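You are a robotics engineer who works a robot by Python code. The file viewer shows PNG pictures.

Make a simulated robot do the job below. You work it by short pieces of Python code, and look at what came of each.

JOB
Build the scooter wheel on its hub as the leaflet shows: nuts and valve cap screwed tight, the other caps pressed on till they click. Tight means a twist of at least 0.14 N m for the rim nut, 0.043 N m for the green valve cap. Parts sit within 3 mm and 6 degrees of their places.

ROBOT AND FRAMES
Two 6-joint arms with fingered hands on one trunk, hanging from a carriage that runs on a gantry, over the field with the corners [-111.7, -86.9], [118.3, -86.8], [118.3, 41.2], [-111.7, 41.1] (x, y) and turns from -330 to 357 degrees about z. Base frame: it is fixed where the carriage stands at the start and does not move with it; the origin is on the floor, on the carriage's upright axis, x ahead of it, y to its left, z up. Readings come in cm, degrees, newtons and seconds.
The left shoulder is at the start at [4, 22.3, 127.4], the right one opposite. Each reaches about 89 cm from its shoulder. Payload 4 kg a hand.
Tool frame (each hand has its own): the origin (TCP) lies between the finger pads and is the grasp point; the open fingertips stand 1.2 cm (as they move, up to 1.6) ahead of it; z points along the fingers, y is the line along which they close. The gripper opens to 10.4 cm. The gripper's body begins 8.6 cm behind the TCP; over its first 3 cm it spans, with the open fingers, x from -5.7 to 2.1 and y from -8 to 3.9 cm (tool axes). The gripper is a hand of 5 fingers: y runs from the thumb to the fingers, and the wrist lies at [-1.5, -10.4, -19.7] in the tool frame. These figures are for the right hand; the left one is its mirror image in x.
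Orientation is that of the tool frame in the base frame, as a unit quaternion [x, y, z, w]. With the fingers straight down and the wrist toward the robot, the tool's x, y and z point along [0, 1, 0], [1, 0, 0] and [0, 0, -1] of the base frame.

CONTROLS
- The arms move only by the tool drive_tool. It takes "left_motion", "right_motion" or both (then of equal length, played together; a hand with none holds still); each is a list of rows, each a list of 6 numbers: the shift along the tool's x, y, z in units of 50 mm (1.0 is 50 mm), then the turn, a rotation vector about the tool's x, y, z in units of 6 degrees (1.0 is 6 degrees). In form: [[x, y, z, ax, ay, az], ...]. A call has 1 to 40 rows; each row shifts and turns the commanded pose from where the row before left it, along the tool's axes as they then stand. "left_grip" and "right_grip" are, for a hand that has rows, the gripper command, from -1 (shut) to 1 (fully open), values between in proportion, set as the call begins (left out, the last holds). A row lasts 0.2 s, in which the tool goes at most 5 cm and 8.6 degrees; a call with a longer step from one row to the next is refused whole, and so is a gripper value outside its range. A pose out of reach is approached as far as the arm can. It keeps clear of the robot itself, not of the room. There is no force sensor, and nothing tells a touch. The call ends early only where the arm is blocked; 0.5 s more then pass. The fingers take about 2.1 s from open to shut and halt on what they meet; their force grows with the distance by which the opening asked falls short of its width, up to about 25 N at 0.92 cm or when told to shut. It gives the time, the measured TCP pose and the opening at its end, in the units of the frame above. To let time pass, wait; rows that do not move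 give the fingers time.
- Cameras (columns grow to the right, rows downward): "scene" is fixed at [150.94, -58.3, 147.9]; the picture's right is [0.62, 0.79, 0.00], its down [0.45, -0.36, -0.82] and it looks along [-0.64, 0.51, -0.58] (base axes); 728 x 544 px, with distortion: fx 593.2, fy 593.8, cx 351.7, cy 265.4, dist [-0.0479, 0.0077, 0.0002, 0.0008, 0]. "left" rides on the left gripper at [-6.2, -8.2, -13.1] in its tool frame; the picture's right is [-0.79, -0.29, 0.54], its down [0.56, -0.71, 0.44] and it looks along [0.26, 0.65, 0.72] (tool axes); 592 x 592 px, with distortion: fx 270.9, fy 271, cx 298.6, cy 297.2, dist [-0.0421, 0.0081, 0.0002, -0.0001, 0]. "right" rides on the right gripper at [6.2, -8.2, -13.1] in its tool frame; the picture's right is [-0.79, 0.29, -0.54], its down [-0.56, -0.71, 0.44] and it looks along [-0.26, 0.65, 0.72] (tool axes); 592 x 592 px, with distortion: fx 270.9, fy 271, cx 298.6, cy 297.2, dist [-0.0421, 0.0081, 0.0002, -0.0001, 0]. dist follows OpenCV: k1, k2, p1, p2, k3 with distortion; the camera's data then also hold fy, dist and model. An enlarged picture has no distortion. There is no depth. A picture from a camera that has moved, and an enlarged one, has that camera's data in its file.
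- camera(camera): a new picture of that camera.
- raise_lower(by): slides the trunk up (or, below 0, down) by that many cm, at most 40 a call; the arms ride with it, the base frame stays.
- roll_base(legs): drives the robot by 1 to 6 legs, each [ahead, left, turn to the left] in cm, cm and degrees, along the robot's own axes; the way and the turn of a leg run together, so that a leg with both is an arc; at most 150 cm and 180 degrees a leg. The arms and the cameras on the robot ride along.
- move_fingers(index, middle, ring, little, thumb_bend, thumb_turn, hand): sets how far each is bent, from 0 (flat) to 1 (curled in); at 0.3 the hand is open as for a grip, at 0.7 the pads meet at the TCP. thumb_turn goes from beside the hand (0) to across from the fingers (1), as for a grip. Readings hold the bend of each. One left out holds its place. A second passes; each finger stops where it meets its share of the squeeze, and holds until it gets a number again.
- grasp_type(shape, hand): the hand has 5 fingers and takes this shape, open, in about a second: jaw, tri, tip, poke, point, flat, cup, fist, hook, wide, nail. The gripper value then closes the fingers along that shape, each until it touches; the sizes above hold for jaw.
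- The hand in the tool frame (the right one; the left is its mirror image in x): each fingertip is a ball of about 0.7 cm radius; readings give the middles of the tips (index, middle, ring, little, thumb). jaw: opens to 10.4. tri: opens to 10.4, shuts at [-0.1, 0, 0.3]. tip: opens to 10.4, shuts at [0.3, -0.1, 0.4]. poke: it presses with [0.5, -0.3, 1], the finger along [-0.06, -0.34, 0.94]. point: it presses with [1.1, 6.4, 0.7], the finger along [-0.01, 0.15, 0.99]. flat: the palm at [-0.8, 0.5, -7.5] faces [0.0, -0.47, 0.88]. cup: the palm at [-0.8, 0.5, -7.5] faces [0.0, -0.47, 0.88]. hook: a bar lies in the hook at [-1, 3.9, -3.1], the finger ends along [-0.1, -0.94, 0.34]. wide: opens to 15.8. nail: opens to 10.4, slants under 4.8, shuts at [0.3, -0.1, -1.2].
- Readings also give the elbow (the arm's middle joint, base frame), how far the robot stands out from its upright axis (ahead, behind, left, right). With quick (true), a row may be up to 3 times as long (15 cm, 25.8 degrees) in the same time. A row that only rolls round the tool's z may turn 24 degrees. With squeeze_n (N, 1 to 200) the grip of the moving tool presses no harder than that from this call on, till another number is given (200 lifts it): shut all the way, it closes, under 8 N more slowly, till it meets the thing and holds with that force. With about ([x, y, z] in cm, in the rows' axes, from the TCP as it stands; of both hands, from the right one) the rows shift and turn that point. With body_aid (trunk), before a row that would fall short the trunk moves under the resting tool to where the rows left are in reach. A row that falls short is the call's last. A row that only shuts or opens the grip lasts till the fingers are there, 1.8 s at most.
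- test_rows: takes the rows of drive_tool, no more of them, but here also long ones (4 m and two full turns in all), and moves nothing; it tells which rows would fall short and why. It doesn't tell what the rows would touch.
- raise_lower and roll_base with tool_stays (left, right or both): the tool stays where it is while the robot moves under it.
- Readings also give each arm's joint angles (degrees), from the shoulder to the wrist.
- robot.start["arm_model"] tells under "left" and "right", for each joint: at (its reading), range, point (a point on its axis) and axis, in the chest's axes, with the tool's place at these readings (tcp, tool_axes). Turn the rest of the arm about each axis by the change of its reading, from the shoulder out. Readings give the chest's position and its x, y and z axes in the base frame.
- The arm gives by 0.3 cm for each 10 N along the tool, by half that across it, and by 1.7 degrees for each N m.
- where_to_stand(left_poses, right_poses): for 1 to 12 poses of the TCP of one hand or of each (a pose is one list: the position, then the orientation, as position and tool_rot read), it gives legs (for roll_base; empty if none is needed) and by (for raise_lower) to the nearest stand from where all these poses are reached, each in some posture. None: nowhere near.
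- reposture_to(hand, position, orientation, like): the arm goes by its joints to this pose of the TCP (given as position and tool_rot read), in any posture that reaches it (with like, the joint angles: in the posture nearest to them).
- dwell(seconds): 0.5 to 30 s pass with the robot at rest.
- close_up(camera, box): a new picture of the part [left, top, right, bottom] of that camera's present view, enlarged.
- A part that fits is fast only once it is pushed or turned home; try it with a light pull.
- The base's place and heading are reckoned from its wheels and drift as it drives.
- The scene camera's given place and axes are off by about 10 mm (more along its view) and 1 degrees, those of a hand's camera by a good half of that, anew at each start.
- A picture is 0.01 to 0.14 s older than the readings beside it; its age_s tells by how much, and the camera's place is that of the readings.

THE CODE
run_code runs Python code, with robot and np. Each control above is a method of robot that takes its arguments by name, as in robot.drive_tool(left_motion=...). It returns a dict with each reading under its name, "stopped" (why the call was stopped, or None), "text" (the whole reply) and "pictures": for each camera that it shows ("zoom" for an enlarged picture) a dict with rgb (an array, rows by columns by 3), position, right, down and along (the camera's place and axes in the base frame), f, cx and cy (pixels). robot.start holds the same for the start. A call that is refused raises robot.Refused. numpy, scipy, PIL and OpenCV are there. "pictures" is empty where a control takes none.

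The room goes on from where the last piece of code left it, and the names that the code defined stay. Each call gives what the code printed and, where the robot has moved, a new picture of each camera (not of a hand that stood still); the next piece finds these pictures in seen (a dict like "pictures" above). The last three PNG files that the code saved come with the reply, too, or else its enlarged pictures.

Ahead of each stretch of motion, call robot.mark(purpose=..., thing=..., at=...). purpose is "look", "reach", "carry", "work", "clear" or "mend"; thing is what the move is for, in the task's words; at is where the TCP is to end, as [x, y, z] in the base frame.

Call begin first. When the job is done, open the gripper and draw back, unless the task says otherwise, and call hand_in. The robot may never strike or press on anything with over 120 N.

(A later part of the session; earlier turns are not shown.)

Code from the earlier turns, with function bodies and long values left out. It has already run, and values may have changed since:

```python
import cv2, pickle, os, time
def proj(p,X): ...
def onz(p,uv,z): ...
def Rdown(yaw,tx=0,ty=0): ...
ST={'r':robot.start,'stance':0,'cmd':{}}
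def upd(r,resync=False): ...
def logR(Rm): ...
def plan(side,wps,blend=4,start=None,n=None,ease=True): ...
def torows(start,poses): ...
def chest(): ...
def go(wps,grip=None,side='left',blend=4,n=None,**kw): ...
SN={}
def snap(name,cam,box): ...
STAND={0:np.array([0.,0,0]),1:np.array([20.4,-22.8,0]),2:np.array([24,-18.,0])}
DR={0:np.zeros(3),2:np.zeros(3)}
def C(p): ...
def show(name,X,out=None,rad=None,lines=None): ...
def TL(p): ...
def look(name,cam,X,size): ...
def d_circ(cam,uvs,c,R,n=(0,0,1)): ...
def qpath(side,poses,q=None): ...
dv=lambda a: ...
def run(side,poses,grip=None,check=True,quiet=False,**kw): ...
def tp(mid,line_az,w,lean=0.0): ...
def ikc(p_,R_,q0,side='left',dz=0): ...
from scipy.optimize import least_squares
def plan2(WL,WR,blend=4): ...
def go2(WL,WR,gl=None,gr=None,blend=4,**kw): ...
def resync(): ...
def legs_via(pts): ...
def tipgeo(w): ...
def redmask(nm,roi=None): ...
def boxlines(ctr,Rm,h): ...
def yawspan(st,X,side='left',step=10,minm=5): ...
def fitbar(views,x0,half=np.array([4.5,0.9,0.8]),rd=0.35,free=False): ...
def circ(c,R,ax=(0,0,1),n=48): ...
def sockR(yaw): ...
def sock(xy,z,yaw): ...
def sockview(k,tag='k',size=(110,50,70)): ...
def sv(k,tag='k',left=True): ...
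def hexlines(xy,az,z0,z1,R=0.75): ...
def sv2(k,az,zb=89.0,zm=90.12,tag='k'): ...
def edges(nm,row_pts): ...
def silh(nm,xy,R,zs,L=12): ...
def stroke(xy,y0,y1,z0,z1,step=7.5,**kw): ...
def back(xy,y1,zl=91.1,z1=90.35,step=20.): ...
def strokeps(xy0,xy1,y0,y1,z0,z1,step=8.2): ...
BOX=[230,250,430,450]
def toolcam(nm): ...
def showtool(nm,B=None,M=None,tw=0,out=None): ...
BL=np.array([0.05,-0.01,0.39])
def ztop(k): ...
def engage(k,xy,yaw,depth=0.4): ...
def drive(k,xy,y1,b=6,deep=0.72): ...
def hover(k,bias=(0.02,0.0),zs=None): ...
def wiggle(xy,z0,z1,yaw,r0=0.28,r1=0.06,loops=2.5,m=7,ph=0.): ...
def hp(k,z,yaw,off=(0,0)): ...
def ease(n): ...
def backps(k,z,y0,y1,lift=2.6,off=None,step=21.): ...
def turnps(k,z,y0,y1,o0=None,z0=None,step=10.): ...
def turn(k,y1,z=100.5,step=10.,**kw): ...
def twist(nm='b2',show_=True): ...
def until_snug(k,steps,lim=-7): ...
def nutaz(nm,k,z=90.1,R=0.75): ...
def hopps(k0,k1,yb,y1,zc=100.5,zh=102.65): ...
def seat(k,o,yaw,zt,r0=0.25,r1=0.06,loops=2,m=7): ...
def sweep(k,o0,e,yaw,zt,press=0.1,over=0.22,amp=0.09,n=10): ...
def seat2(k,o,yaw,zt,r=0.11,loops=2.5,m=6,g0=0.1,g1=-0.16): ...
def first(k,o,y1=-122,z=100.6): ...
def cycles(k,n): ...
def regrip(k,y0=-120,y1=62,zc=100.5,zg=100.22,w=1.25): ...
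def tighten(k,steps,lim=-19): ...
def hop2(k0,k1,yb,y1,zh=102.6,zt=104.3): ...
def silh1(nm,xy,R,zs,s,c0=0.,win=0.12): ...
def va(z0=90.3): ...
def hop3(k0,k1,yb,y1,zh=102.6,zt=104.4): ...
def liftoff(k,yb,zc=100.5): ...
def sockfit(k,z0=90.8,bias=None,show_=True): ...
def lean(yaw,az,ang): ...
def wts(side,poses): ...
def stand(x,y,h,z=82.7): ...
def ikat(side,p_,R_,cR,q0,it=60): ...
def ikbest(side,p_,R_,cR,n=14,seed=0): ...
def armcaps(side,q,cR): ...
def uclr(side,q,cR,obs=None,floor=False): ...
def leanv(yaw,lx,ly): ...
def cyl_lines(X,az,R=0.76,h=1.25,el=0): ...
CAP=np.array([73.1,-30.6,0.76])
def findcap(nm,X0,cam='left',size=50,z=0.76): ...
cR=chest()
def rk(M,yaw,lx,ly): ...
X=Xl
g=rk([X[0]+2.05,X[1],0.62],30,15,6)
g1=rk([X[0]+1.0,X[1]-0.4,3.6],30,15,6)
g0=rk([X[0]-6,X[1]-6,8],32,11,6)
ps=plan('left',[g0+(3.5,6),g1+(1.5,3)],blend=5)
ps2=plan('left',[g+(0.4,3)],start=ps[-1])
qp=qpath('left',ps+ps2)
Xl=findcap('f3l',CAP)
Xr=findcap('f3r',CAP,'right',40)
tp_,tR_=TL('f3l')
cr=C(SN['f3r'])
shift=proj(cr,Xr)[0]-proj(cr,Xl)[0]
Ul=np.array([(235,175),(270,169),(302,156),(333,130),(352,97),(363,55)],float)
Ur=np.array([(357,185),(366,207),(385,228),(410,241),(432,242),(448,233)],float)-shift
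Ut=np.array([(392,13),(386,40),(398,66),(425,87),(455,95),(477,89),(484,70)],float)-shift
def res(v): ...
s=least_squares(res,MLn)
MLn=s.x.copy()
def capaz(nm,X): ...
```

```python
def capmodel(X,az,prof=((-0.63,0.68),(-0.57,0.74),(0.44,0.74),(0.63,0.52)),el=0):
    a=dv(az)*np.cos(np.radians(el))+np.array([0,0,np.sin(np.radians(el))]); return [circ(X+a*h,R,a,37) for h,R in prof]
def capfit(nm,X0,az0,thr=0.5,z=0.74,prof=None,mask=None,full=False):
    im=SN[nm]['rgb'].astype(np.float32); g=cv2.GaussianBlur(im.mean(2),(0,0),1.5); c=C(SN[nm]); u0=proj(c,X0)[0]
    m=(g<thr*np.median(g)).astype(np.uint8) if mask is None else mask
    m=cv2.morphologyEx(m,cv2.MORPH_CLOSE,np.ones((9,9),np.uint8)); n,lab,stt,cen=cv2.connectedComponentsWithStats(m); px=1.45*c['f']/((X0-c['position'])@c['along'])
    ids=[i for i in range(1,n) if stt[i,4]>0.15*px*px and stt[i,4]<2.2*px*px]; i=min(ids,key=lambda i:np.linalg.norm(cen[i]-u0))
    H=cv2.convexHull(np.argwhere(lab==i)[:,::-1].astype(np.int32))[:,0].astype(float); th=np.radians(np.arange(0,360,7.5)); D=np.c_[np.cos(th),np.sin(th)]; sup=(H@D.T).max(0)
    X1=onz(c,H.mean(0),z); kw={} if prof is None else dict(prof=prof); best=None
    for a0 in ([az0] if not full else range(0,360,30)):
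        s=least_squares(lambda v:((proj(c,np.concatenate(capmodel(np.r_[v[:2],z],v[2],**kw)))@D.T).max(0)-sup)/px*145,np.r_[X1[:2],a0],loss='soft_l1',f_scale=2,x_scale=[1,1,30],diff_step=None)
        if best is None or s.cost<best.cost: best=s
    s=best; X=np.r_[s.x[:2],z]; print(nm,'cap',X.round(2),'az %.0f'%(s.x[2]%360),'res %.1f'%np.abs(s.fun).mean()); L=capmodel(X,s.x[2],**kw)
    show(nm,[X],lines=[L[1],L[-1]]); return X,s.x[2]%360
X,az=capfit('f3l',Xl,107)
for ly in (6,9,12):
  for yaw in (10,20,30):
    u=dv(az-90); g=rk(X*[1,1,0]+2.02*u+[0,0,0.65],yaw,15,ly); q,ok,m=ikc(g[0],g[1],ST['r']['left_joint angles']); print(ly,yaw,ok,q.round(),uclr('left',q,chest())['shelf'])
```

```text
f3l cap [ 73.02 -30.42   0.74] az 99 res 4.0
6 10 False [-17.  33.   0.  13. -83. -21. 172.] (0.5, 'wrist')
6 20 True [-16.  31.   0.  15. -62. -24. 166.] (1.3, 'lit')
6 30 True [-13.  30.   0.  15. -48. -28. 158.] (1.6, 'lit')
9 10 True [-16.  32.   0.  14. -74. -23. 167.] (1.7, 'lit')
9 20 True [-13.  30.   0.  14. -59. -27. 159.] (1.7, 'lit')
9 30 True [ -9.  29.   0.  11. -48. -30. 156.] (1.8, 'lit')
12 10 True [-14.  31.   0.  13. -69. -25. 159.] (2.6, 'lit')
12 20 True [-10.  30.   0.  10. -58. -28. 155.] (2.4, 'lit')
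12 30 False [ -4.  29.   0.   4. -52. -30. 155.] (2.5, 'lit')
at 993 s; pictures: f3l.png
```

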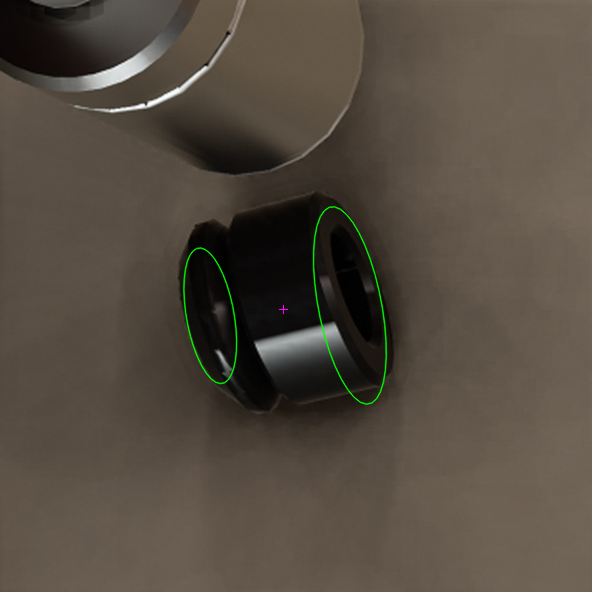

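```python
X=np.array([73.02,-30.47,0]); u=dv(14)
w=[rk(X+2.0*u+[0,0,2.2],27,15,7)+(0.5,3),rk(X+2.05*u+[0,0,0.8],27,15,7)+(0.35,3)]
ps=plan('left',w,blend=0.6)
run('left',ps)
snap('b2','left',BOX); look('f3r','right',CAP,40)
tp_,tR_=TL('b2'); print('mouth',(tp_+tR_@MLn).round(2))
```

```text
left t 995.5 pos [ 71.95 -31.37  12.2 ] yaw 27.1 dev [-0.16 -0.1  -0.05] rot dev [ 0.11 -0.01  0.03] w 1.24 q [-14.  30.   0.  17. -49. -29. 157.] chest z 82.81
mouth [ 74.91 -29.97   0.81]
at 995 s; pictures: scene, left, b2.png, f3r.png
```

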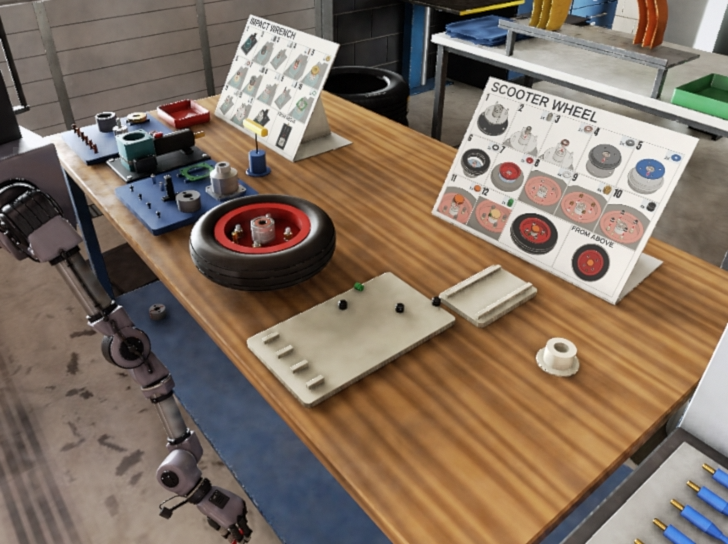

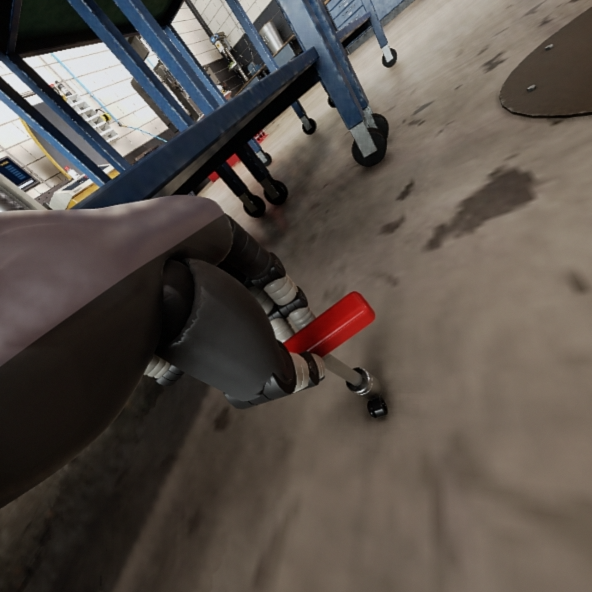

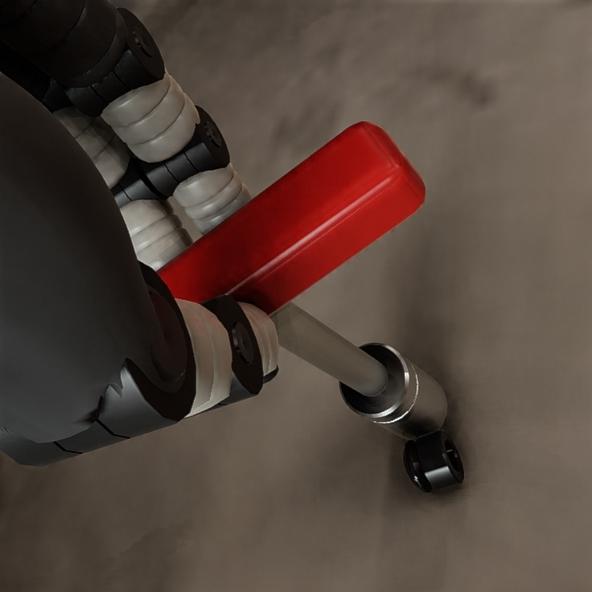

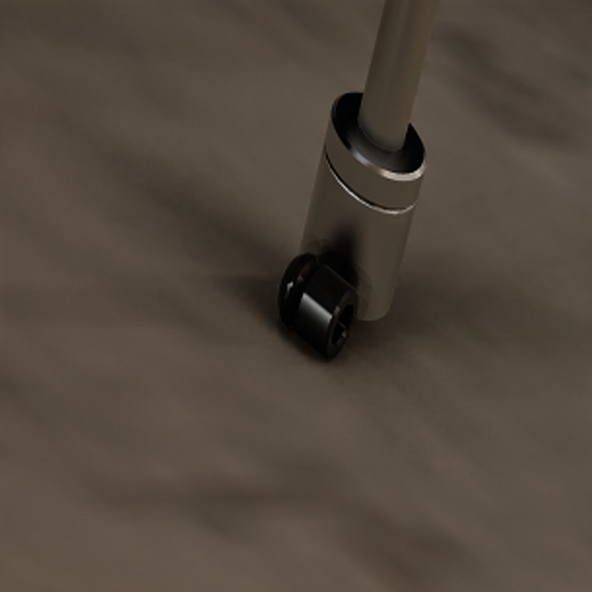

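```python
robot.mark(purpose='mend',thing='black nut cap on the floor (rake it in with the T-handle)',at=[67.5,-32.8,12.5])
M0=X+2.05*u+[0,0,0.8]
go([rk(M0-2.5*u+[0,0,-0.05],26,9,7)+(0.45,1.5),rk(M0-6.3*u+[0,0,-0.15],24,5,6)+(0.6,1.5)],blend=1)
snap('b2','left',BOX); look('f3r','right',X-6*u,60)
tp_,tR_=TL('b2'); print('mouth',(tp_+tR_@MLn).round(2))
```

```text
left t 998.1 pos [ 68.07 -32.59  12.57] yaw 23.9 dev [0.02 0.02 0.12] rot dev [0.2  0.01 0.16] w 1.23 q [-27.  31.   0.  45. -20. -38. 129.] chest z 82.81
mouth [ 68.83 -31.39   0.84]
at 998 s; pictures: scene, left, b2.png, f3r.png
```

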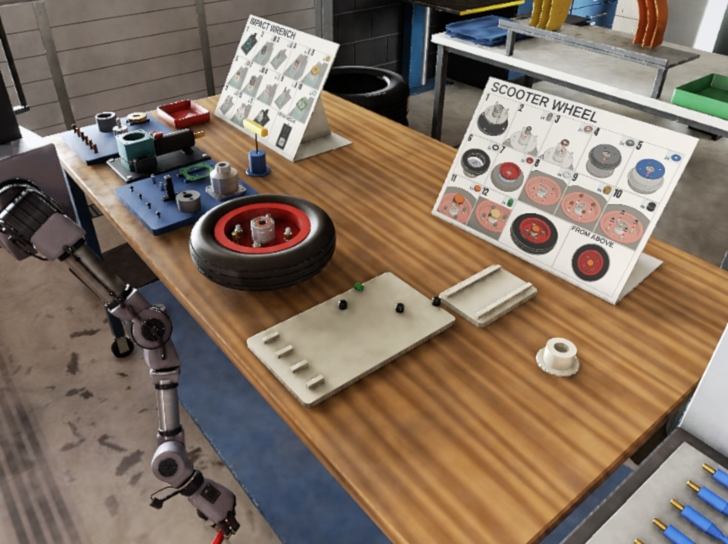

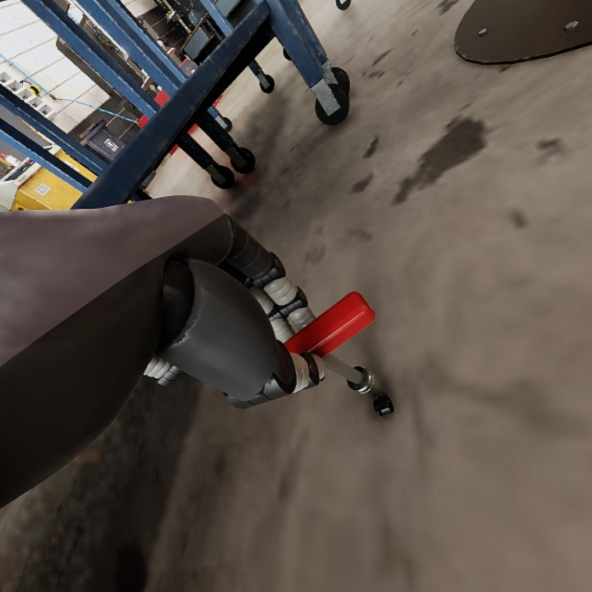

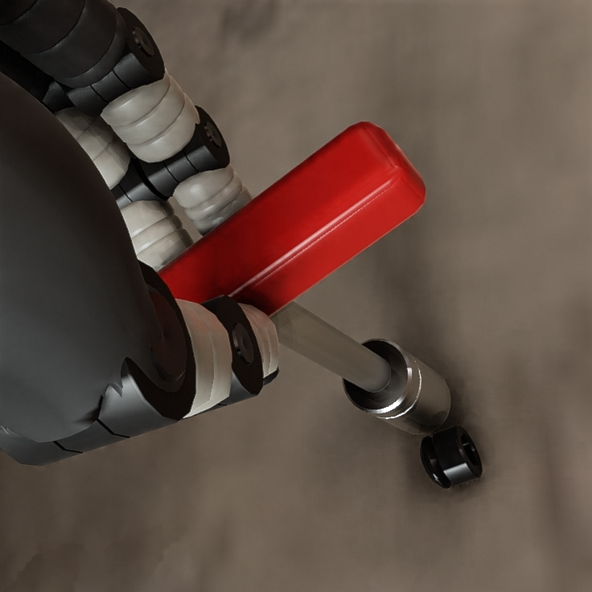

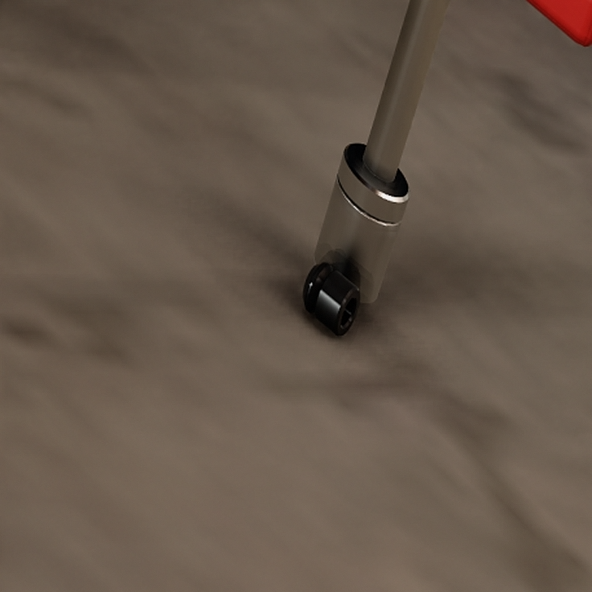

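```python
def capuv(nm,uc,uo,z=0.76):
    c=C(SN[nm]); a=onz(c,uc,z); b=onz(c,uo,z); X=(a+b)/2; az=np.degrees(np.arctan2(a[1]-b[1],a[0]-b[0])); print('cap',X.round(2),'az %.0f'%az,'len %.2f'%np.linalg.norm(a-b)); return X,az
X,az=capuv('b2',(434,465),(468,451))
def rake(X,az,L,yaw,lx,ly,v=0.8,z=0.65):
    u=dv(az-90); M0=X*[1,1,0]+1.8*u+[0,0,z]
    w=[rk(M0-0.2*u,yaw,(lx+5)/2,ly)+(0.4,1.5),rk(M0-L*u,yaw,lx,ly)+(v,1.5)]
    ps=plan('left',w,blend=0.3); qp=qpath('left',ps); print(qp[-1],min(uclr('left',q,chest())['shelf'] for q,ok in qp),min(uclr('left',q,chest())['top'] for q,ok in qp))
    robot.mark(purpose='mend',thing='black nut cap on the floor (rake it in with the T-handle)',at=[float(a) for a in ps[-1][0]])
    run('left',ps); snap('b2','left',BOX); tp_,tR_=TL('b2'); print('mouth',(tp_+tR_@MLn).round(2))
rake(X,az,8,24,2,5)
```

```text
cap [ 67.13 -32.34   0.76] az 109 len 1.11
(array([-33.93,  26.75,   0.  ,  62.36, -18.36, -47.9 , 127.31]), np.True_) (1.6, 'lit') (0.6, 'upper')
left t 1001.0 pos [ 60.91 -35.2   12.6 ] yaw 23.9 dev [-0.12  0.04  0.1 ] rot dev [-0.24 -0.14  0.01] w 1.23 q [-34.  27.   0.  62. -19. -48. 128.] chest z 82.81
mouth [ 61.14 -34.31   0.72]
at 1002 s; pictures: scene, left, b2.png
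```

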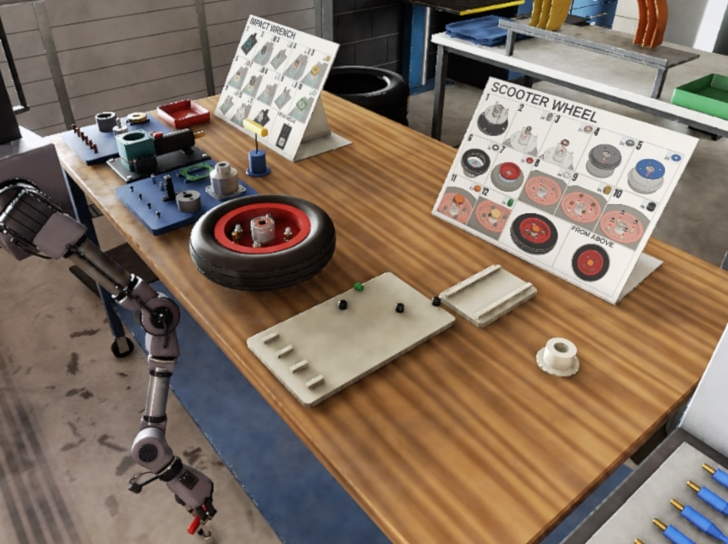

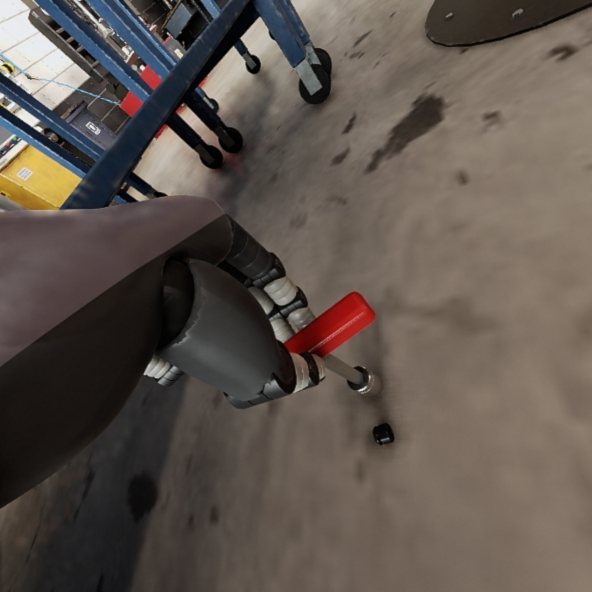

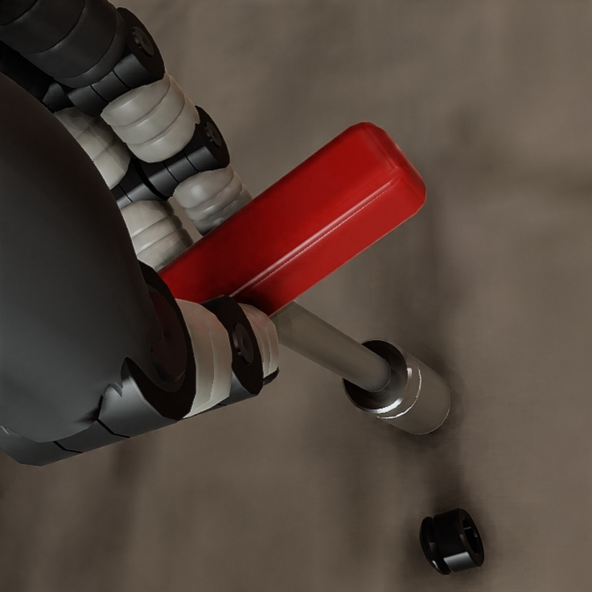

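```python
X,az=capuv('b2',(433,546),(471,536))
MIR=np.diag([-1.,1,1])
def tpr(mid,line_az,w,lean_az=None,lean=0.,side='right'):
    """pinch pose with level tips; the hand's body leans toward lean_az (across the pinch line)"""
    ix_,th_=[np.array(v,float) for v in tipgeo(w)]
    if side=='right': ix_,th_=MIR@ix_,MIR@th_
    l=(ix_-th_)/np.linalg.norm(ix_-th_); z=np.array([0,0,1.]); z-=l*(z@l); z/=np.linalg.norm(z); T=np.c_[np.cross(l,z),l,z]
    L=dv(line_az); Z=np.array([0,0,-1.])
    if lean:
        b=dv(lean_az); b-=L*(b@L); b/=np.linalg.norm(b); Z=Z*np.cos(np.radians(lean))-b*np.sin(np.radians(lean))
    R_=np.c_[np.cross(L,Z),L,Z]@T.T
    return np.array(mid,float)-R_@((ix_+th_)/2),R_
print(tpr([0,0,0],30,1.0,side='left')[0],tp([0,0,0],30,1.0)[0],np.degrees(logR(tpr([0,0,0],30,1.0,side='left')[1]@tp([0,0,0],30,1.0)[1].T)))
qr=np.array(ST['r']['right_joint angles']); cR=chest()
for x in (14,9,4,-1):
    Xp=X+dv(az+90)*(X[0]-x)/abs(dv(az+90)[0]); Xp[2]=0.8
    for ln in (0,10,20):
        p_,R_=tpr(Xp,az-90,1.3,az,ln); o=ikbest('right',p_,R_,cR,n=8)
        print(Xp.round(0),ln,[(a[0].tolist(),a[1]) for a in o])
    for yaw in (20,-40,-100,-160):
        g=rk(Xp+1.8*dv(az-90),yaw,0,0); o=ikbest('left',g[0],g[1],cR,n=6); print('    left',yaw,[(a[0].tolist()) for a in o if a[0][5]<0])
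```

```text
cap [ 57.27 -35.12   0.76] az 104 len 1.14
[-0.03  0.41  0.43] [-0.03  0.41  0.43] [ 0.  0. -0.]
[ 14. -46.   1.] 0 []
[ 14. -46.   1.] 10 []
[ 14. -46.   1.] 20 []
    left 20 []
    left -40 [[-51.0, -13.0, 0.0, 74.0, -118.0, -26.0, 138.0]]
    left -100 []
    left -160 []
[  9. -47.   1.] 0 [([-11.0, -19.0, 0.0, 11.0, -75.0, 22.0, -7.0], np.float64(4.2))]
[  9. -47.   1.] 10 []
[  9. -47.   1.] 20 []
    left 20 []
    left -40 [[-50.0, -19.0, 0.0, 70.0, -125.0, -29.0, 140.0]]
    left -100 [[-52.0, -18.0, 0.0, 96.0, 42.0, -18.0, -76.0]]
    left -160 [[-43.0, -11.0, 0.0, 98.0, 34.0, -60.0, -108.0]]
[  4. -49.   1.] 0 [([-18.0, -13.0, 0.0, 25.0, -93.0, 27.0, 13.0], np.float64(10.1)), ([-20.0, -18.0, 0.0, 50.0, 45.0, -34.0, -123.0], np.float64(5.3))]
[  4. -49.   1.] 10 [([-19.0, -15.0, 0.0, 22.0, -70.0, 29.0, -17.0], np.float64(8.1)), ([-23.0, -16.0, 0.0, 50.0, 63.0, -30.0, -145.0], np.float64(7.2))]
[  4. -49.   1.] 20 [([-11.0, -16.0, 0.0, 4.0, -44.0, 40.0, -48.0], np.float64(1.7))]
    left 20 []
    left -40 []
    left -100 []
    left -160 [[-42.0, -20.0, 0.0, 96.0, 27.0, -58.0, -111.0]]
[ -1. -50.   1.] 0 [([-20.0, -8.0, 0.0, 31.0, -97.0, 32.0, 20.0], np.float64(15.2))]
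[ -1. -50.   1.] 10 [([-22.0, -10.0, 0.0, 28.0, -77.0, 33.0, -7.0], np.float64(13.3))]
[ -1. -50.   1.] 20 [([-20.0, -11.0, 0.0, 20.0, -57.0, 39.0, -33.0], np.float64(12.1))]
    left 20 []
    left -40 []
    left -100 []
    left -160 []
at 1002 s; pictures: none, as the robot has not moved
```

```python
qr=np.array(ST['r']['right_joint angles']); res=[]
for x in (47,41,35):
    Xp=X+dv(az+90)*(X[0]-x)/abs(dv(az+90)[0]); Xp[2]=0.8
    for yb,h in [(-58,45),(-56,60),(-54,75),(-50,90),(-56,90),(-54,105)]:
        cR=stand(-1.5,yb,h,82.8)
        for la in (az-90,az+90):
            for ln in (0,15,22):
                p_,R_=tpr(Xp,la,1.3,az,ln)
                for q0 in ([0,10,0,50,20,-50,-20],[0,10,0,50,20,-50,100],[0,10,0,50,20,-50,-110]):
                    q,ok,m=ikat('right',p_,R_,cR,np.array(q0,float),40)
                    if ok and q[5]<-15 and q[1]>-8:
                        u=uclr('right',q,cR,floor=True); res.append((x,yb,h,round(la),ln,q.round().tolist(),round(m),u['shelf'],u['top'])); break
for r_ in res:
    if r_[4]>=15 and r_[5][3]>24: print(r_)
```

```text
(35, -50, 90, 14, 15, [-10.0, -1.0, 0.0, 27.0, -62.0, -52.0, 140.0], 22, (6.0, 'fore'), (8.5, 'sh'))
(35, -54, 105, 14, 15, [-13.0, 1.0, 0.0, 30.0, -48.0, -54.0, 142.0], 24, (6.0, 'fore'), (6.9, 'sh'))
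at 1002 s; pictures: none, as the robot has not moved
```

```python
res=[]
for x in (42,36,30):
    Xp=X+dv(az+90)*(X[0]-x)/abs(dv(az+90)[0]); Xp[2]=0.8
    for yb,h in [(-56,45),(-54,60),(-52,75),(-49,90)]:
        cR=stand(-1.5,yb,h,82.8)
        for la in (az-90,az+90):
            for ln in (0,10,18):
                p_,R_=tpr(Xp,la,1.3,az,ln); seen_=set()
                for q0 in ([0,10,0,50,20,-50,-20],[0,10,0,50,-40,-50,120],[0,10,0,50,20,-50,-110],[0,10,0,50,-90,40,20],[0,10,0,50,140,40,-40]):
                    q,ok,m=ikat('right',p_,R_,cR,np.array(q0,float),40)
                    if ok and abs(q[5])>15 and q[1]>-8 and q[3]>22 and (q[5]>0) not in seen_:
                        seen_.add(q[5]>0); res.append((x,yb,h,round(la),ln,q.round().tolist(),round(m)))
for r_ in res: print(r_)
print(qr)
```

```text
(42, -54, 60, 14, 0, [13.0, 2.0, 0.0, 25.0, 114.0, 35.0, -65.0], 23)
(42, -52, 75, 14, 0, [-5.0, 10.0, 0.0, 47.0, 134.0, 41.0, -67.0], 30)
(42, -52, 75, 14, 10, [1.0, 8.0, 0.0, 40.0, 130.0, 49.0, -71.0], 31)
(42, -49, 90, 14, 0, [-16.0, 7.0, 0.0, 30.0, -67.0, -36.0, 156.0], 16)
(42, -49, 90, 14, 0, [-18.0, 15.0, 0.0, 53.0, 141.0, 44.0, -54.0], 23)
(42, -49, 90, 14, 10, [-11.0, 6.0, 0.0, 27.0, -60.0, -43.0, 142.0], 25)
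(42, -49, 90, 14, 10, [-14.0, 14.0, 0.0, 49.0, 143.0, 52.0, -63.0], 21)
(42, -49, 90, 14, 18, [-8.0, 12.0, 0.0, 42.0, 141.0, 57.0, -67.0], 23)
(36, -54, 60, 14, 0, [1.0, -2.0, 0.0, 43.0, 116.0, 40.0, -70.0], 21)
(36, -52, 75, 14, 0, [-8.0, -0.0, 0.0, 28.0, -80.0, -39.0, 149.0], 23)
(36, -52, 75, 14, 0, [-11.0, 5.0, 0.0, 54.0, 128.0, 45.0, -65.0], 28)
(36, -52, 75, 14, 10, [-5.0, 3.0, 0.0, 48.0, 126.0, 53.0, -70.0], 26)
(36, -52, 75, 14, 18, [2.0, 1.0, 0.0, 37.0, 123.0, 58.0, -71.0], 24)
(36, -49, 90, 14, 0, [-19.0, 2.0, 0.0, 35.0, -71.0, -40.0, 157.0], 15)
(36, -49, 90, 14, 0, [-22.0, 9.0, 0.0, 58.0, 135.0, 48.0, -52.0], 29)
(36, -49, 90, 14, 10, [-15.0, 0.0, 0.0, 32.0, -63.0, -48.0, 144.0], 23)
(36, -49, 90, 14, 10, [-17.0, 8.0, 0.0, 55.0, 137.0, 56.0, -61.0], 27)
(36, -49, 90, 14, 18, [-9.0, -0.0, 0.0, 24.0, -61.0, -53.0, 138.0], 22)
(36, -49, 90, 14, 18, [-12.0, 7.0, 0.0, 48.0, 137.0, 62.0, -65.0], 27)
(30, -54, 60, 14, 0, [-5.0, -7.0, 0.0, 48.0, 111.0, 43.0, -68.0], 16)
(30, -52, 75, 14, 0, [-12.0, -5.0, 0.0, 30.0, -85.0, -43.0, 152.0], 18)
(30, -52, 75, 14, 0, [-15.0, -1.0, 0.0, 57.0, 121.0, 48.0, -61.0], 22)
(30, -52, 75, 14, 10, [-5.0, -7.0, 0.0, 22.0, -80.0, -51.0, 144.0], 16)
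(30, -52, 75, 14, 10, [-9.0, -3.0, 0.0, 51.0, 120.0, 56.0, -67.0], 20)
(30, -52, 75, 14, 18, [-2.0, -4.0, 0.0, 41.0, 118.0, 62.0, -68.0], 19)
(30, -49, 90, 14, 0, [-21.0, -3.0, 0.0, 35.0, -77.0, -44.0, 161.0], 11)
(30, -49, 90, 14, 0, [-24.0, 2.0, 0.0, 60.0, 128.0, 51.0, -49.0], 25)
(30, -49, 90, 14, 10, [-16.0, -5.0, 0.0, 32.0, -69.0, -52.0, 148.0], 18)
(30, -49, 90, 14, 10, [-19.0, 1.0, 0.0, 57.0, 130.0, 59.0, -58.0], 24)
(30, -49, 90, 14, 18, [-11.0, -6.0, 0.0, 25.0, -65.0, -57.0, 142.0], 17)
(30, -49, 90, 14, 18, [-14.0, 1.0, 0.0, 51.0, 131.0, 65.0, -62.0], 24)
(30, -49, 90, 194, 0, [-11.0, 17.0, 0.0, 41.0, 73.0, -60.0, -143.0], 29)
(30, -49, 90, 194, 10, [-6.0, 15.0, 0.0, 37.0, 63.0, -63.0, -132.0], 35)
[ 17.6  -5.7   0.   83.6  31.9 -98.4 -83. ]
at 1002 s; pictures: none, as the robot has not moved
```

```python
def rake(X,az,L,yaw,lx,ly,v=0.8,z=0.65):
    u=dv(az-90); M0=X*[1,1,0]+1.8*u+[0,0,z]
    w=[rk(M0+0.3*u,yaw,lx,ly)+(0.7,1.5),rk(M0-L*u,yaw,lx,ly)+(v,1.5)]
    ps=plan('left',w,blend=0.3); qp=qpath('left',ps); print(qp[-1],min(uclr('left',q,chest())['shelf'] for q,ok in qp),min(uclr('left',q,chest())['top'] for q,ok in qp))
    robot.mark(purpose='mend',thing='black nut cap on the floor (rake it in with the T-handle)',at=[float(a) for a in ps[-1][0]])
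    run('left',ps); snap('b2','left',[260,300,460,500]); tp_,tR_=TL('b2'); print('mouth',(tp_+tR_@MLn).round(2))
rake(X,105,11.5,15,0,3)
```

```text
(array([-41.53,  14.49,   0.  ,  77.22, -33.62, -51.06, 125.89]), np.True_) (3.6, 'lit') (-0.7, 'upper')
left t 1006.4 pos [ 48.08 -38.3   12.61] yaw 14.9 dev [-0.03 -0.14  0.09] rot dev [-0.28 -0.21 -0.05] w 1.1 q [-41.  14.   0.  77. -34. -51. 126.] chest z 82.81
mouth [ 47.85 -37.65   0.69]
at 1007 s; pictures: scene, left, b2.png
```

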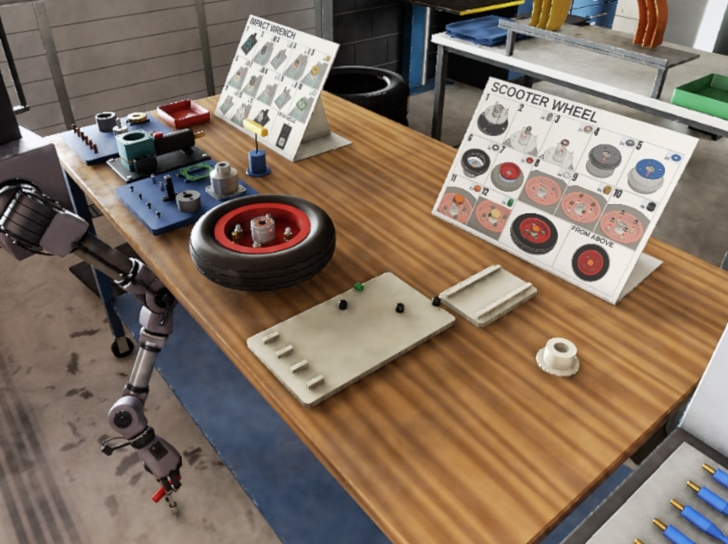

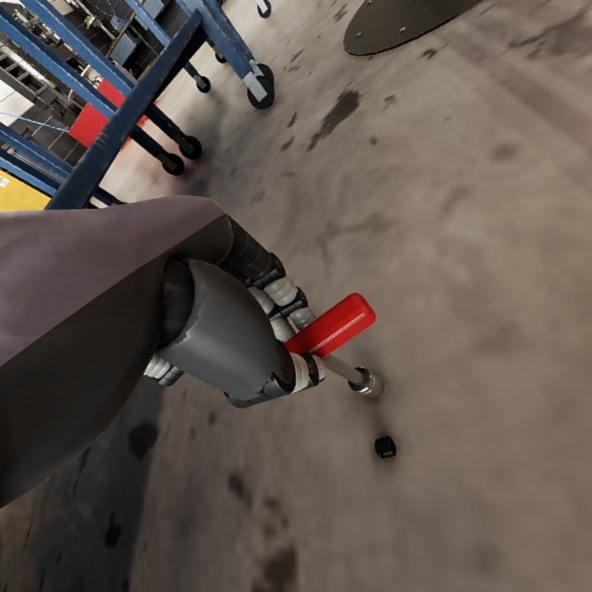

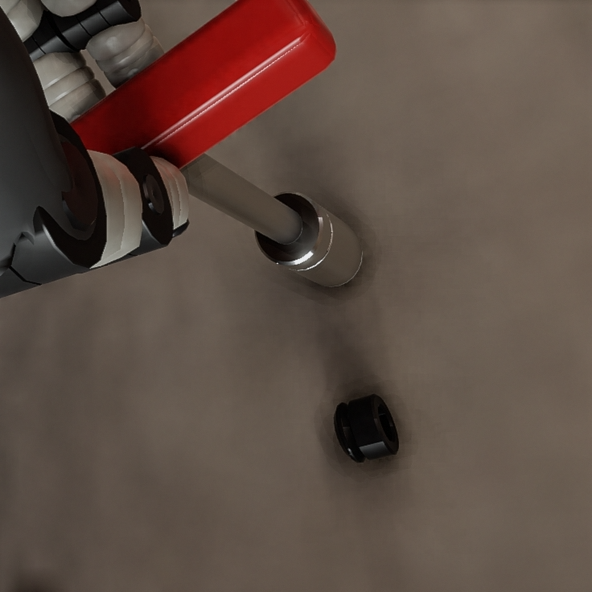

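```python
X,az=capuv('b2',(347,432),(385,423)); print(ST['r']['left_elbow'])
ql=np.array(ST['r']['left_joint angles'])
for base in [(0.18,-44.8,-78),(-2,-53,-78),(-2,-53,-60)]:
    cR=stand(*base,82.8)
    for yaw in (15,35,50):
        o=[]
        for L in (-3,3,9):
            g=rk(X*[1,1,0]+(1.8-L)*dv(az-90)+[0,0,0.65],yaw,0,4); q,ok,m=ikat('left',g[0],g[1],cR,ql,60); o.append((bool(ok),q.round().tolist(),uclr('left',q,cR)['top'][0]))
        print(base,yaw,o[0][2],o[1][2],o[2])
```

```text
cap [ 42.98 -37.71   0.76] az 95 len 1.13
[27.0, -23.0, 55.84]
(0.18, -44.8, -78) 15 -0.5 -0.6 (True, [-44.0, -1.0, 0.0, 81.0, -50.0, -55.0, 127.0], -0.5)
(0.18, -44.8, -78) 35 0.6 0.6 (True, [-39.0, -2.0, 0.0, 81.0, -40.0, -68.0, 135.0], 0.6)
(0.18, -44.8, -78) 50 1.4 1.3 (True, [-36.0, -1.0, 0.0, 82.0, -31.0, -77.0, 143.0], 1.4)
(-2, -53, -78) 15 3.5 3.2 (True, [-51.0, 4.0, 0.0, 77.0, -51.0, -47.0, 137.0], 3.2)
(-2, -53, -78) 35 4.7 4.5 (True, [-47.0, 3.0, 0.0, 80.0, -37.0, -60.0, 141.0], 4.5)
(-2, -53, -78) 50 5.6 5.4 (True, [-45.0, 4.0, 0.0, 81.0, -27.0, -69.0, 146.0], 5.4)
(-2, -53, -60) 15 1.5 1.2 (True, [-42.0, 5.0, 0.0, 79.0, -52.0, -46.0, 117.0], 1.2)
(-2, -53, -60) 35 2.7 2.5 (True, [-37.0, 3.0, 0.0, 80.0, -44.0, -59.0, 124.0], 2.4)
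(-2, -53, -60) 50 3.6 3.4 (True, [-34.0, 2.0, 0.0, 80.0, -37.0, -69.0, 131.0], 3.3)
at 1007 s; pictures: none, as the robot has not moved
```

```python
res=[]
for x in (37,33,29):
    Xp=X+dv(az+90)*(X[0]-x)/abs(dv(az+90)[0]); Xp[2]=0.8
    for yb,h in [(-49,90),(-50,100),(-52,110),(-55,120)]:
        cR=stand(-1.0,yb,h,82.8)
        for la in (az-90,az+90):
            for ln in (0,10,18):
                p_,R_=tpr(Xp,la,1.3,az,ln)
                for q0 in ([0,10,0,50,-40,-50,120],[0,10,0,50,40,-50,-120]):
                    q,ok,m=ikat('right',p_,R_,cR,np.array(q0,float),40)
                    if ok and q[5]<-15 and q[1]>-8 and q[3]>22:
                        u=uclr('right',q,cR); res.append((x,yb,h,round(la),ln,q.round().tolist(),round(m),u['shelf'][0],u['top'][0])); break
for r_ in res:
    if r_[4]>=10: print(r_)
```

```text
(37, -49, 90, 5, 10, [-9.0, 0.0, 0.0, 29.0, -54.0, -52.0, 143.0], 23, 3.3, 7.5)
(37, -50, 100, 5, 10, [-14.0, 2.0, 0.0, 32.0, -46.0, -53.0, 146.0], 25, 3.3, 4.7)
(37, -50, 100, 5, 18, [-7.0, 2.0, 0.0, 24.0, -42.0, -57.0, 140.0], 22, 1.3, 4.7)
(37, -52, 110, 5, 10, [-17.0, 3.0, 0.0, 33.0, -37.0, -53.0, 148.0], 24, 3.3, 3.1)
(37, -52, 110, 5, 18, [-11.0, 3.0, 0.0, 26.0, -33.0, -57.0, 141.0], 24, 1.3, 3.1)
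(37, -55, 120, 5, 10, [-19.0, 5.0, 0.0, 34.0, -28.0, -53.0, 151.0], 21, 3.3, 2.9)
(37, -55, 120, 5, 18, [-12.0, 5.0, 0.0, 26.0, -23.0, -56.0, 143.0], 24, 1.3, 2.9)
(33, -49, 90, 5, 10, [-10.0, -3.0, 0.0, 30.0, -57.0, -55.0, 145.0], 20, 3.6, 7.5)
(33, -50, 100, 5, 10, [-14.0, -2.0, 0.0, 33.0, -49.0, -56.0, 147.0], 21, 3.6, 4.7)
(33, -50, 100, 5, 18, [-8.0, -2.0, 0.0, 26.0, -45.0, -60.0, 141.0], 21, 1.6, 4.7)
(33, -52, 110, 5, 10, [-17.0, -0.0, 0.0, 35.0, -40.0, -57.0, 150.0], 22, 3.6, 3.1)
(33, -52, 110, 5, 18, [-11.0, -0.0, 0.0, 29.0, -35.0, -61.0, 143.0], 23, 1.6, 3.1)
(33, -55, 120, 5, 10, [-18.0, 1.0, 0.0, 36.0, -30.0, -57.0, 152.0], 20, 3.6, 2.9)
(33, -55, 120, 5, 18, [-13.0, 2.0, 0.0, 30.0, -25.0, -61.0, 144.0], 25, 1.6, 2.9)
(29, -49, 90, 5, 10, [-10.0, -7.0, 0.0, 29.0, -61.0, -57.0, 148.0], 16, 4.0, 7.5)
(29, -49, 90, 185, 10, [-5.0, 15.0, 0.0, 38.0, 67.0, -60.0, -126.0], 36, 3.4, 7.5)
(29, -50, 100, 5, 10, [-14.0, -5.0, 0.0, 33.0, -52.0, -58.0, 150.0], 18, 4.0, 4.7)
(29, -50, 100, 5, 18, [-8.0, -5.0, 0.0, 25.0, -48.0, -62.0, 144.0], 18, 1.9, 4.7)
(29, -50, 100, 185, 10, [-12.0, 18.0, 0.0, 40.0, 78.0, -56.0, -126.0], 38, 3.4, 4.7)
(29, -50, 100, 185, 18, [-2.0, 17.0, 0.0, 25.0, 73.0, -60.0, -124.0], 23, 1.1, 4.0)
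(29, -52, 110, 5, 10, [-16.0, -4.0, 0.0, 35.0, -43.0, -59.0, 152.0], 19, 4.0, 3.1)
(29, -52, 110, 5, 18, [-10.0, -4.0, 0.0, 29.0, -38.0, -63.0, 145.0], 19, 1.9, 3.1)
(29, -52, 110, 185, 10, [-15.0, 20.0, 0.0, 36.0, 92.0, -53.0, -131.0], 34, 3.4, 3.1)
(29, -55, 120, 5, 10, [-17.0, -2.0, 0.0, 37.0, -33.0, -60.0, 153.0], 19, 4.0, 2.9)
(29, -55, 120, 5, 18, [-12.0, -1.0, 0.0, 31.0, -28.0, -64.0, 146.0], 22, 1.9, 2.9)
at 1007 s; pictures: none, as the robot has not moved
```

```python
def rake(X,az,L,yaw,lx,ly,v=0.8,z=0.65,yaw0=None):
    u=dv(az-90); M0=X*[1,1,0]+1.8*u+[0,0,z]
    w=[rk(M0+0.3*u,yaw0 or yaw,lx,ly)+(0.7,4),rk(M0-L*u,yaw,lx,ly)+(v,1.5)]
    ps=plan('left',w,blend=0.3); qp=qpath('left',ps); print(qp[-1],min(uclr('left',q,chest())['shelf'] for q,ok in qp),min(uclr('left',q,chest())['top'] for q,ok in qp))
    robot.mark(purpose='mend',thing='black nut cap on the floor (rake it in with the T-handle)',at=[float(a) for a in ps[-1][0]])
    run('left',ps); snap('b2','left',[260,330,460,530]); tp_,tR_=TL('b2'); print('mouth',(tp_+tR_@MLn).round(2))
rake(X,96,12.3,40,0,3,yaw0=30)
```

```text
(array([-39.34,  -6.26,   0.  ,  81.5 , -41.84, -69.5 , 138.97]), np.True_) (6.1, 'lit') (-0.5, 'upper')
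left t 1011.7 pos [ 32.59 -39.29  12.5 ] yaw 40.0 dev [-0.09 -0.03 -0.03] rot dev [0.02 0.23 0.06] w 1.11 q [-39.  -6.   0.  81. -42. -70. 139.] chest z 82.81
mouth [ 32.33 -38.8    0.65]
at 1013 s; pictures: scene, left, b2.png
```

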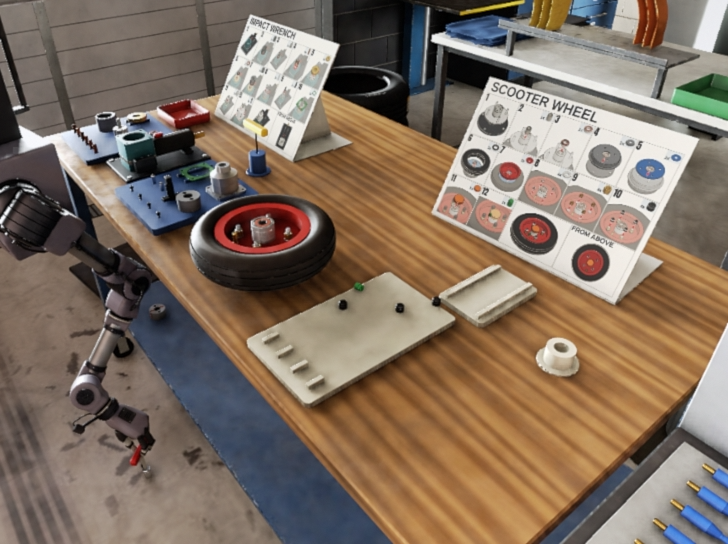

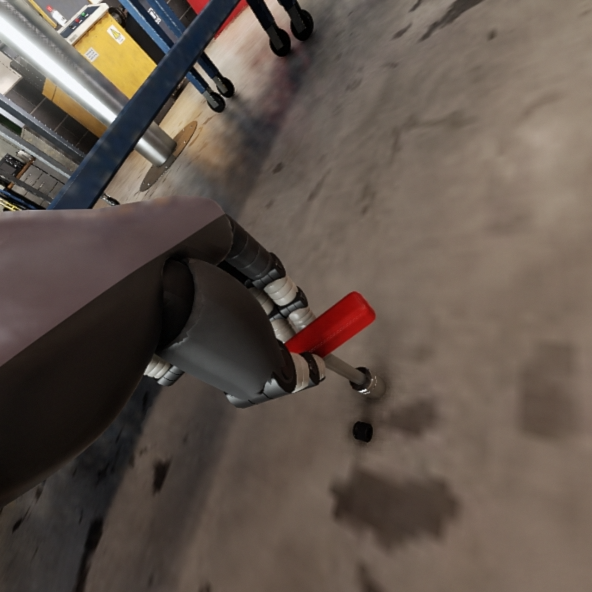

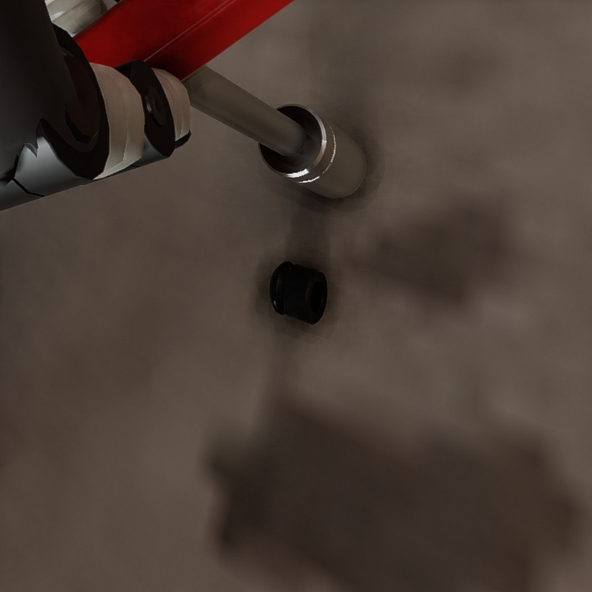

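```python
X,az=capuv('b2',(279,289),(317,298)); CAP=X.copy(); CAZ=az
c_,Rc_=chest(); cF=stand(-1,-49,90,82.8)
pR,RR=tpr(np.r_[CAP[:2],0.8],CAZ+90,1.3,CAZ,10); relp=cF[1].T@(pR-cF[0]); relR=cF[1].T@RR; print(relp.round(1))
gR=(c_+Rc_@np.array([5,-30,-66.]),Rc_@relR); gL=(c_+Rc_@np.array([4,31,-63.]),Rdown(40))
PL,PR=plan2([(ST['cmd']['left'][0]+[0.5,0,3],Rdown(40),1.5),gL+(1.5,)],[(c_+Rc_@np.array([30,-22,-57.]),Rc_@relR,3.5),gR+(3.5,)],3)
qL=qpath('left',PL); qR=qpath('right',PR); print(len(PL),qL[-1],qR[-1],all(o for q,o in qL+qR)); print([q.round().tolist() for q,o in qR[::3]])
path=[(0.18+(-3-0.18)*t,-44.8+(-66+44.8)*t,-78+8*t) for t in np.linspace(0,1,5)]+[(-3,-66,h) for h in range(-70,91,10)]+[(-3+2*t,-66+17*t,90) for t in np.linspace(0,1,5)]
for side,q in (('left',qL[-1][0]),('right',qR[-1][0])):
    U=[uclr(side,q,stand(*b,82.8),floor=True) for b in path[1:]]
    print(side,{k:min((u[k],b) for u,b in zip(U,path[1:])) for k in U[0]})
```

```text
cap [ 28.44 -38.84   0.76] az 96 len 1.21
[ 10.6 -29.2 -81.6]
15 (array([-45.15, -11.71,   0.  , 100.15, -44.22, -75.6 , 130.37]), np.True_) (array([-42.71,  26.99,   0.  , 101.95,  66.51, -64.63, -93.16]), np.True_) True
[[15.0, -5.0, 0.0, 86.0, 33.0, -99.0, -82.0], [2.0, 3.0, 0.0, 98.0, 42.0, -99.0, -76.0], [-12.0, 13.0, 0.0, 105.0, 51.0, -93.0, -72.0], [-26.0, 20.0, 0.0, 108.0, 57.0, -82.0, -78.0], [-38.0, 25.0, 0.0, 105.0, 63.0, -70.0, -87.0]]
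left {'shelf': ((4.6, 'idx'), (-3, -66, 10)), 'top': ((3.5, 'upper'), (np.float64(-0.615), np.float64(-50.099999999999994), np.float64(-76.0))), 'leg': ((1.1, 'cam'), (np.float64(-1.0), np.float64(-49.0), 90)), 'floor': ((18.7, 'th'), (np.float64(-3.0), np.float64(-66.0), np.float64(-70.0)))}
right {'shelf': ((10.0, 'wrist'), (np.float64(-1.0), np.float64(-49.0), 90)), 'top': ((7.5, 'sh'), (np.float64(-1.0), np.float64(-49.0), 90)), 'leg': ((13.9, 'upper'), (np.float64(-0.615), np.float64(-50.099999999999994), np.float64(-76.0))), 'floor': ((15.7, 'th'), (np.float64(-3.0), np.float64(-66.0), np.float64(-70.0)))}
at 1013 s; pictures: none, as the robot has not moved
```

```python
ql=np.array(ST['r']['left_joint angles'])
path=[(0.18+(-3-0.18)*t,-44.8+(-68+44.8)*t,-78+8*t) for t in np.linspace(0,1,5)]+[(-3,-68,h) for h in range(-70,91,10)]+[(-3+2.5*t,-68+19*t,90) for t in np.linspace(0,1,5)]
for rel_,yaw in [((1.4,33,-65),40),((1.4,35,-65),40),((1.4,35,-65),15),((0,36,-66),0),((0,34,-66),60)]:
    g=(c_+Rc_@np.array(rel_,float),Rdown(yaw)); q,ok,m=ikc(g[0],g[1],ql); U=[uclr('left',q,stand(*b,82.8),floor=True) for b in path]
    print(rel_,yaw,ok,q.round(),{k:min(u[k] for u in U) for k in U[0]})
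```

```text
(1.4, 33, -65) 40 True [-47.  -7.   0.  96. -41. -72. 134.] {'shelf': (4.7, 'idx'), 'top': (-1.0, 'upper'), 'leg': (1.9, 'idx'), 'floor': (16.7, 'th')}
(1.4, 35, -65) 40 True [-47.  -4.   0.  97. -38. -72. 135.] {'shelf': (2.7, 'idx'), 'top': (-1.2, 'upper'), 'leg': (-0.1, 'idx'), 'floor': (16.7, 'th')}
(1.4, 35, -65) 15 True [-52.  -3.   0.  94. -50. -55. 125.] {'shelf': (2.8, 'idx'), 'top': (-2.7, 'upper'), 'leg': (-0.0, 'mid'), 'floor': (16.7, 'th')}
(0, 36, -66) 0 True [-56.   1.   0.  89. -59. -43. 127.] {'shelf': (1.3, 'lit'), 'top': (-3.7, 'upper'), 'leg': (-1.0, 'mid'), 'floor': (15.7, 'idx')}
(0, 34, -66) 60 True [-43.  -4.   0.  96. -27. -82. 147.] {'shelf': (4.0, 'idx'), 'top': (-0.4, 'upper'), 'leg': (1.6, 'cam'), 'floor': (15.7, 'idx')}
at 1013 s; pictures: none, as the robot has not moved
```

```python
robot.mark(purpose='mend',thing='black nut cap on the floor (pick it up)',at=[float(v) for v in pR+[0,0,12]])
gL=(ST['cmd']['left'][0]+[0.3,-0.8,3.2],Rdown(44))
go2([gL+(0.4,)],[(c_+Rc_@np.array([30,-22,-57.]),Rc_@relR,3.5),gR+(3.5,)],blend=6)
print(ST['r']['stands out'],ST['r']['left_elbow'],ST['r']['right_elbow'])
r=robot.roll_base(legs=legs_via([(-2.5,-73,-68),(-2.5,-73,90)])); upd(r); resync(); print(r['robot x, y, heading'],r['chest position'],r.get('stopped'),r['stands out'])
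ST['stance']=15; STAND[15]=chest()[0]*[1,1,0]; DR[15]=np.zeros(3)
```

```text
left t 1016.0 pos [ 32.94 -40.04  15.66] yaw 44.0 dev [-0.04  0.02 -0.07] rot dev [ 0.11 -0.04 -0.01] w 1.22 q [-42.  -7.   0.  91. -39. -73. 138.] chest z 82.81
right t 1016.0 pos [-27.99 -55.93  16.77] yaw 3.3 dev [ 0.14  0.02 -0.04] rot dev [ 0.01  0.01 -0.08] w 2.76 q [-43.  27.   0. 102.  67. -65. -93.] chest z 82.81
[26.3, 24.0, 37.3, 46.5] [14.53, -24.88, 55.47] [-39.96, -38.57, 58.2]
[-2.72, -72.57, 88.6] [-2.51, -72.57, 82.88] None [26.3, 24.0, 37.2, 46.5]
at 1024 s; pictures: scene, right, left
```

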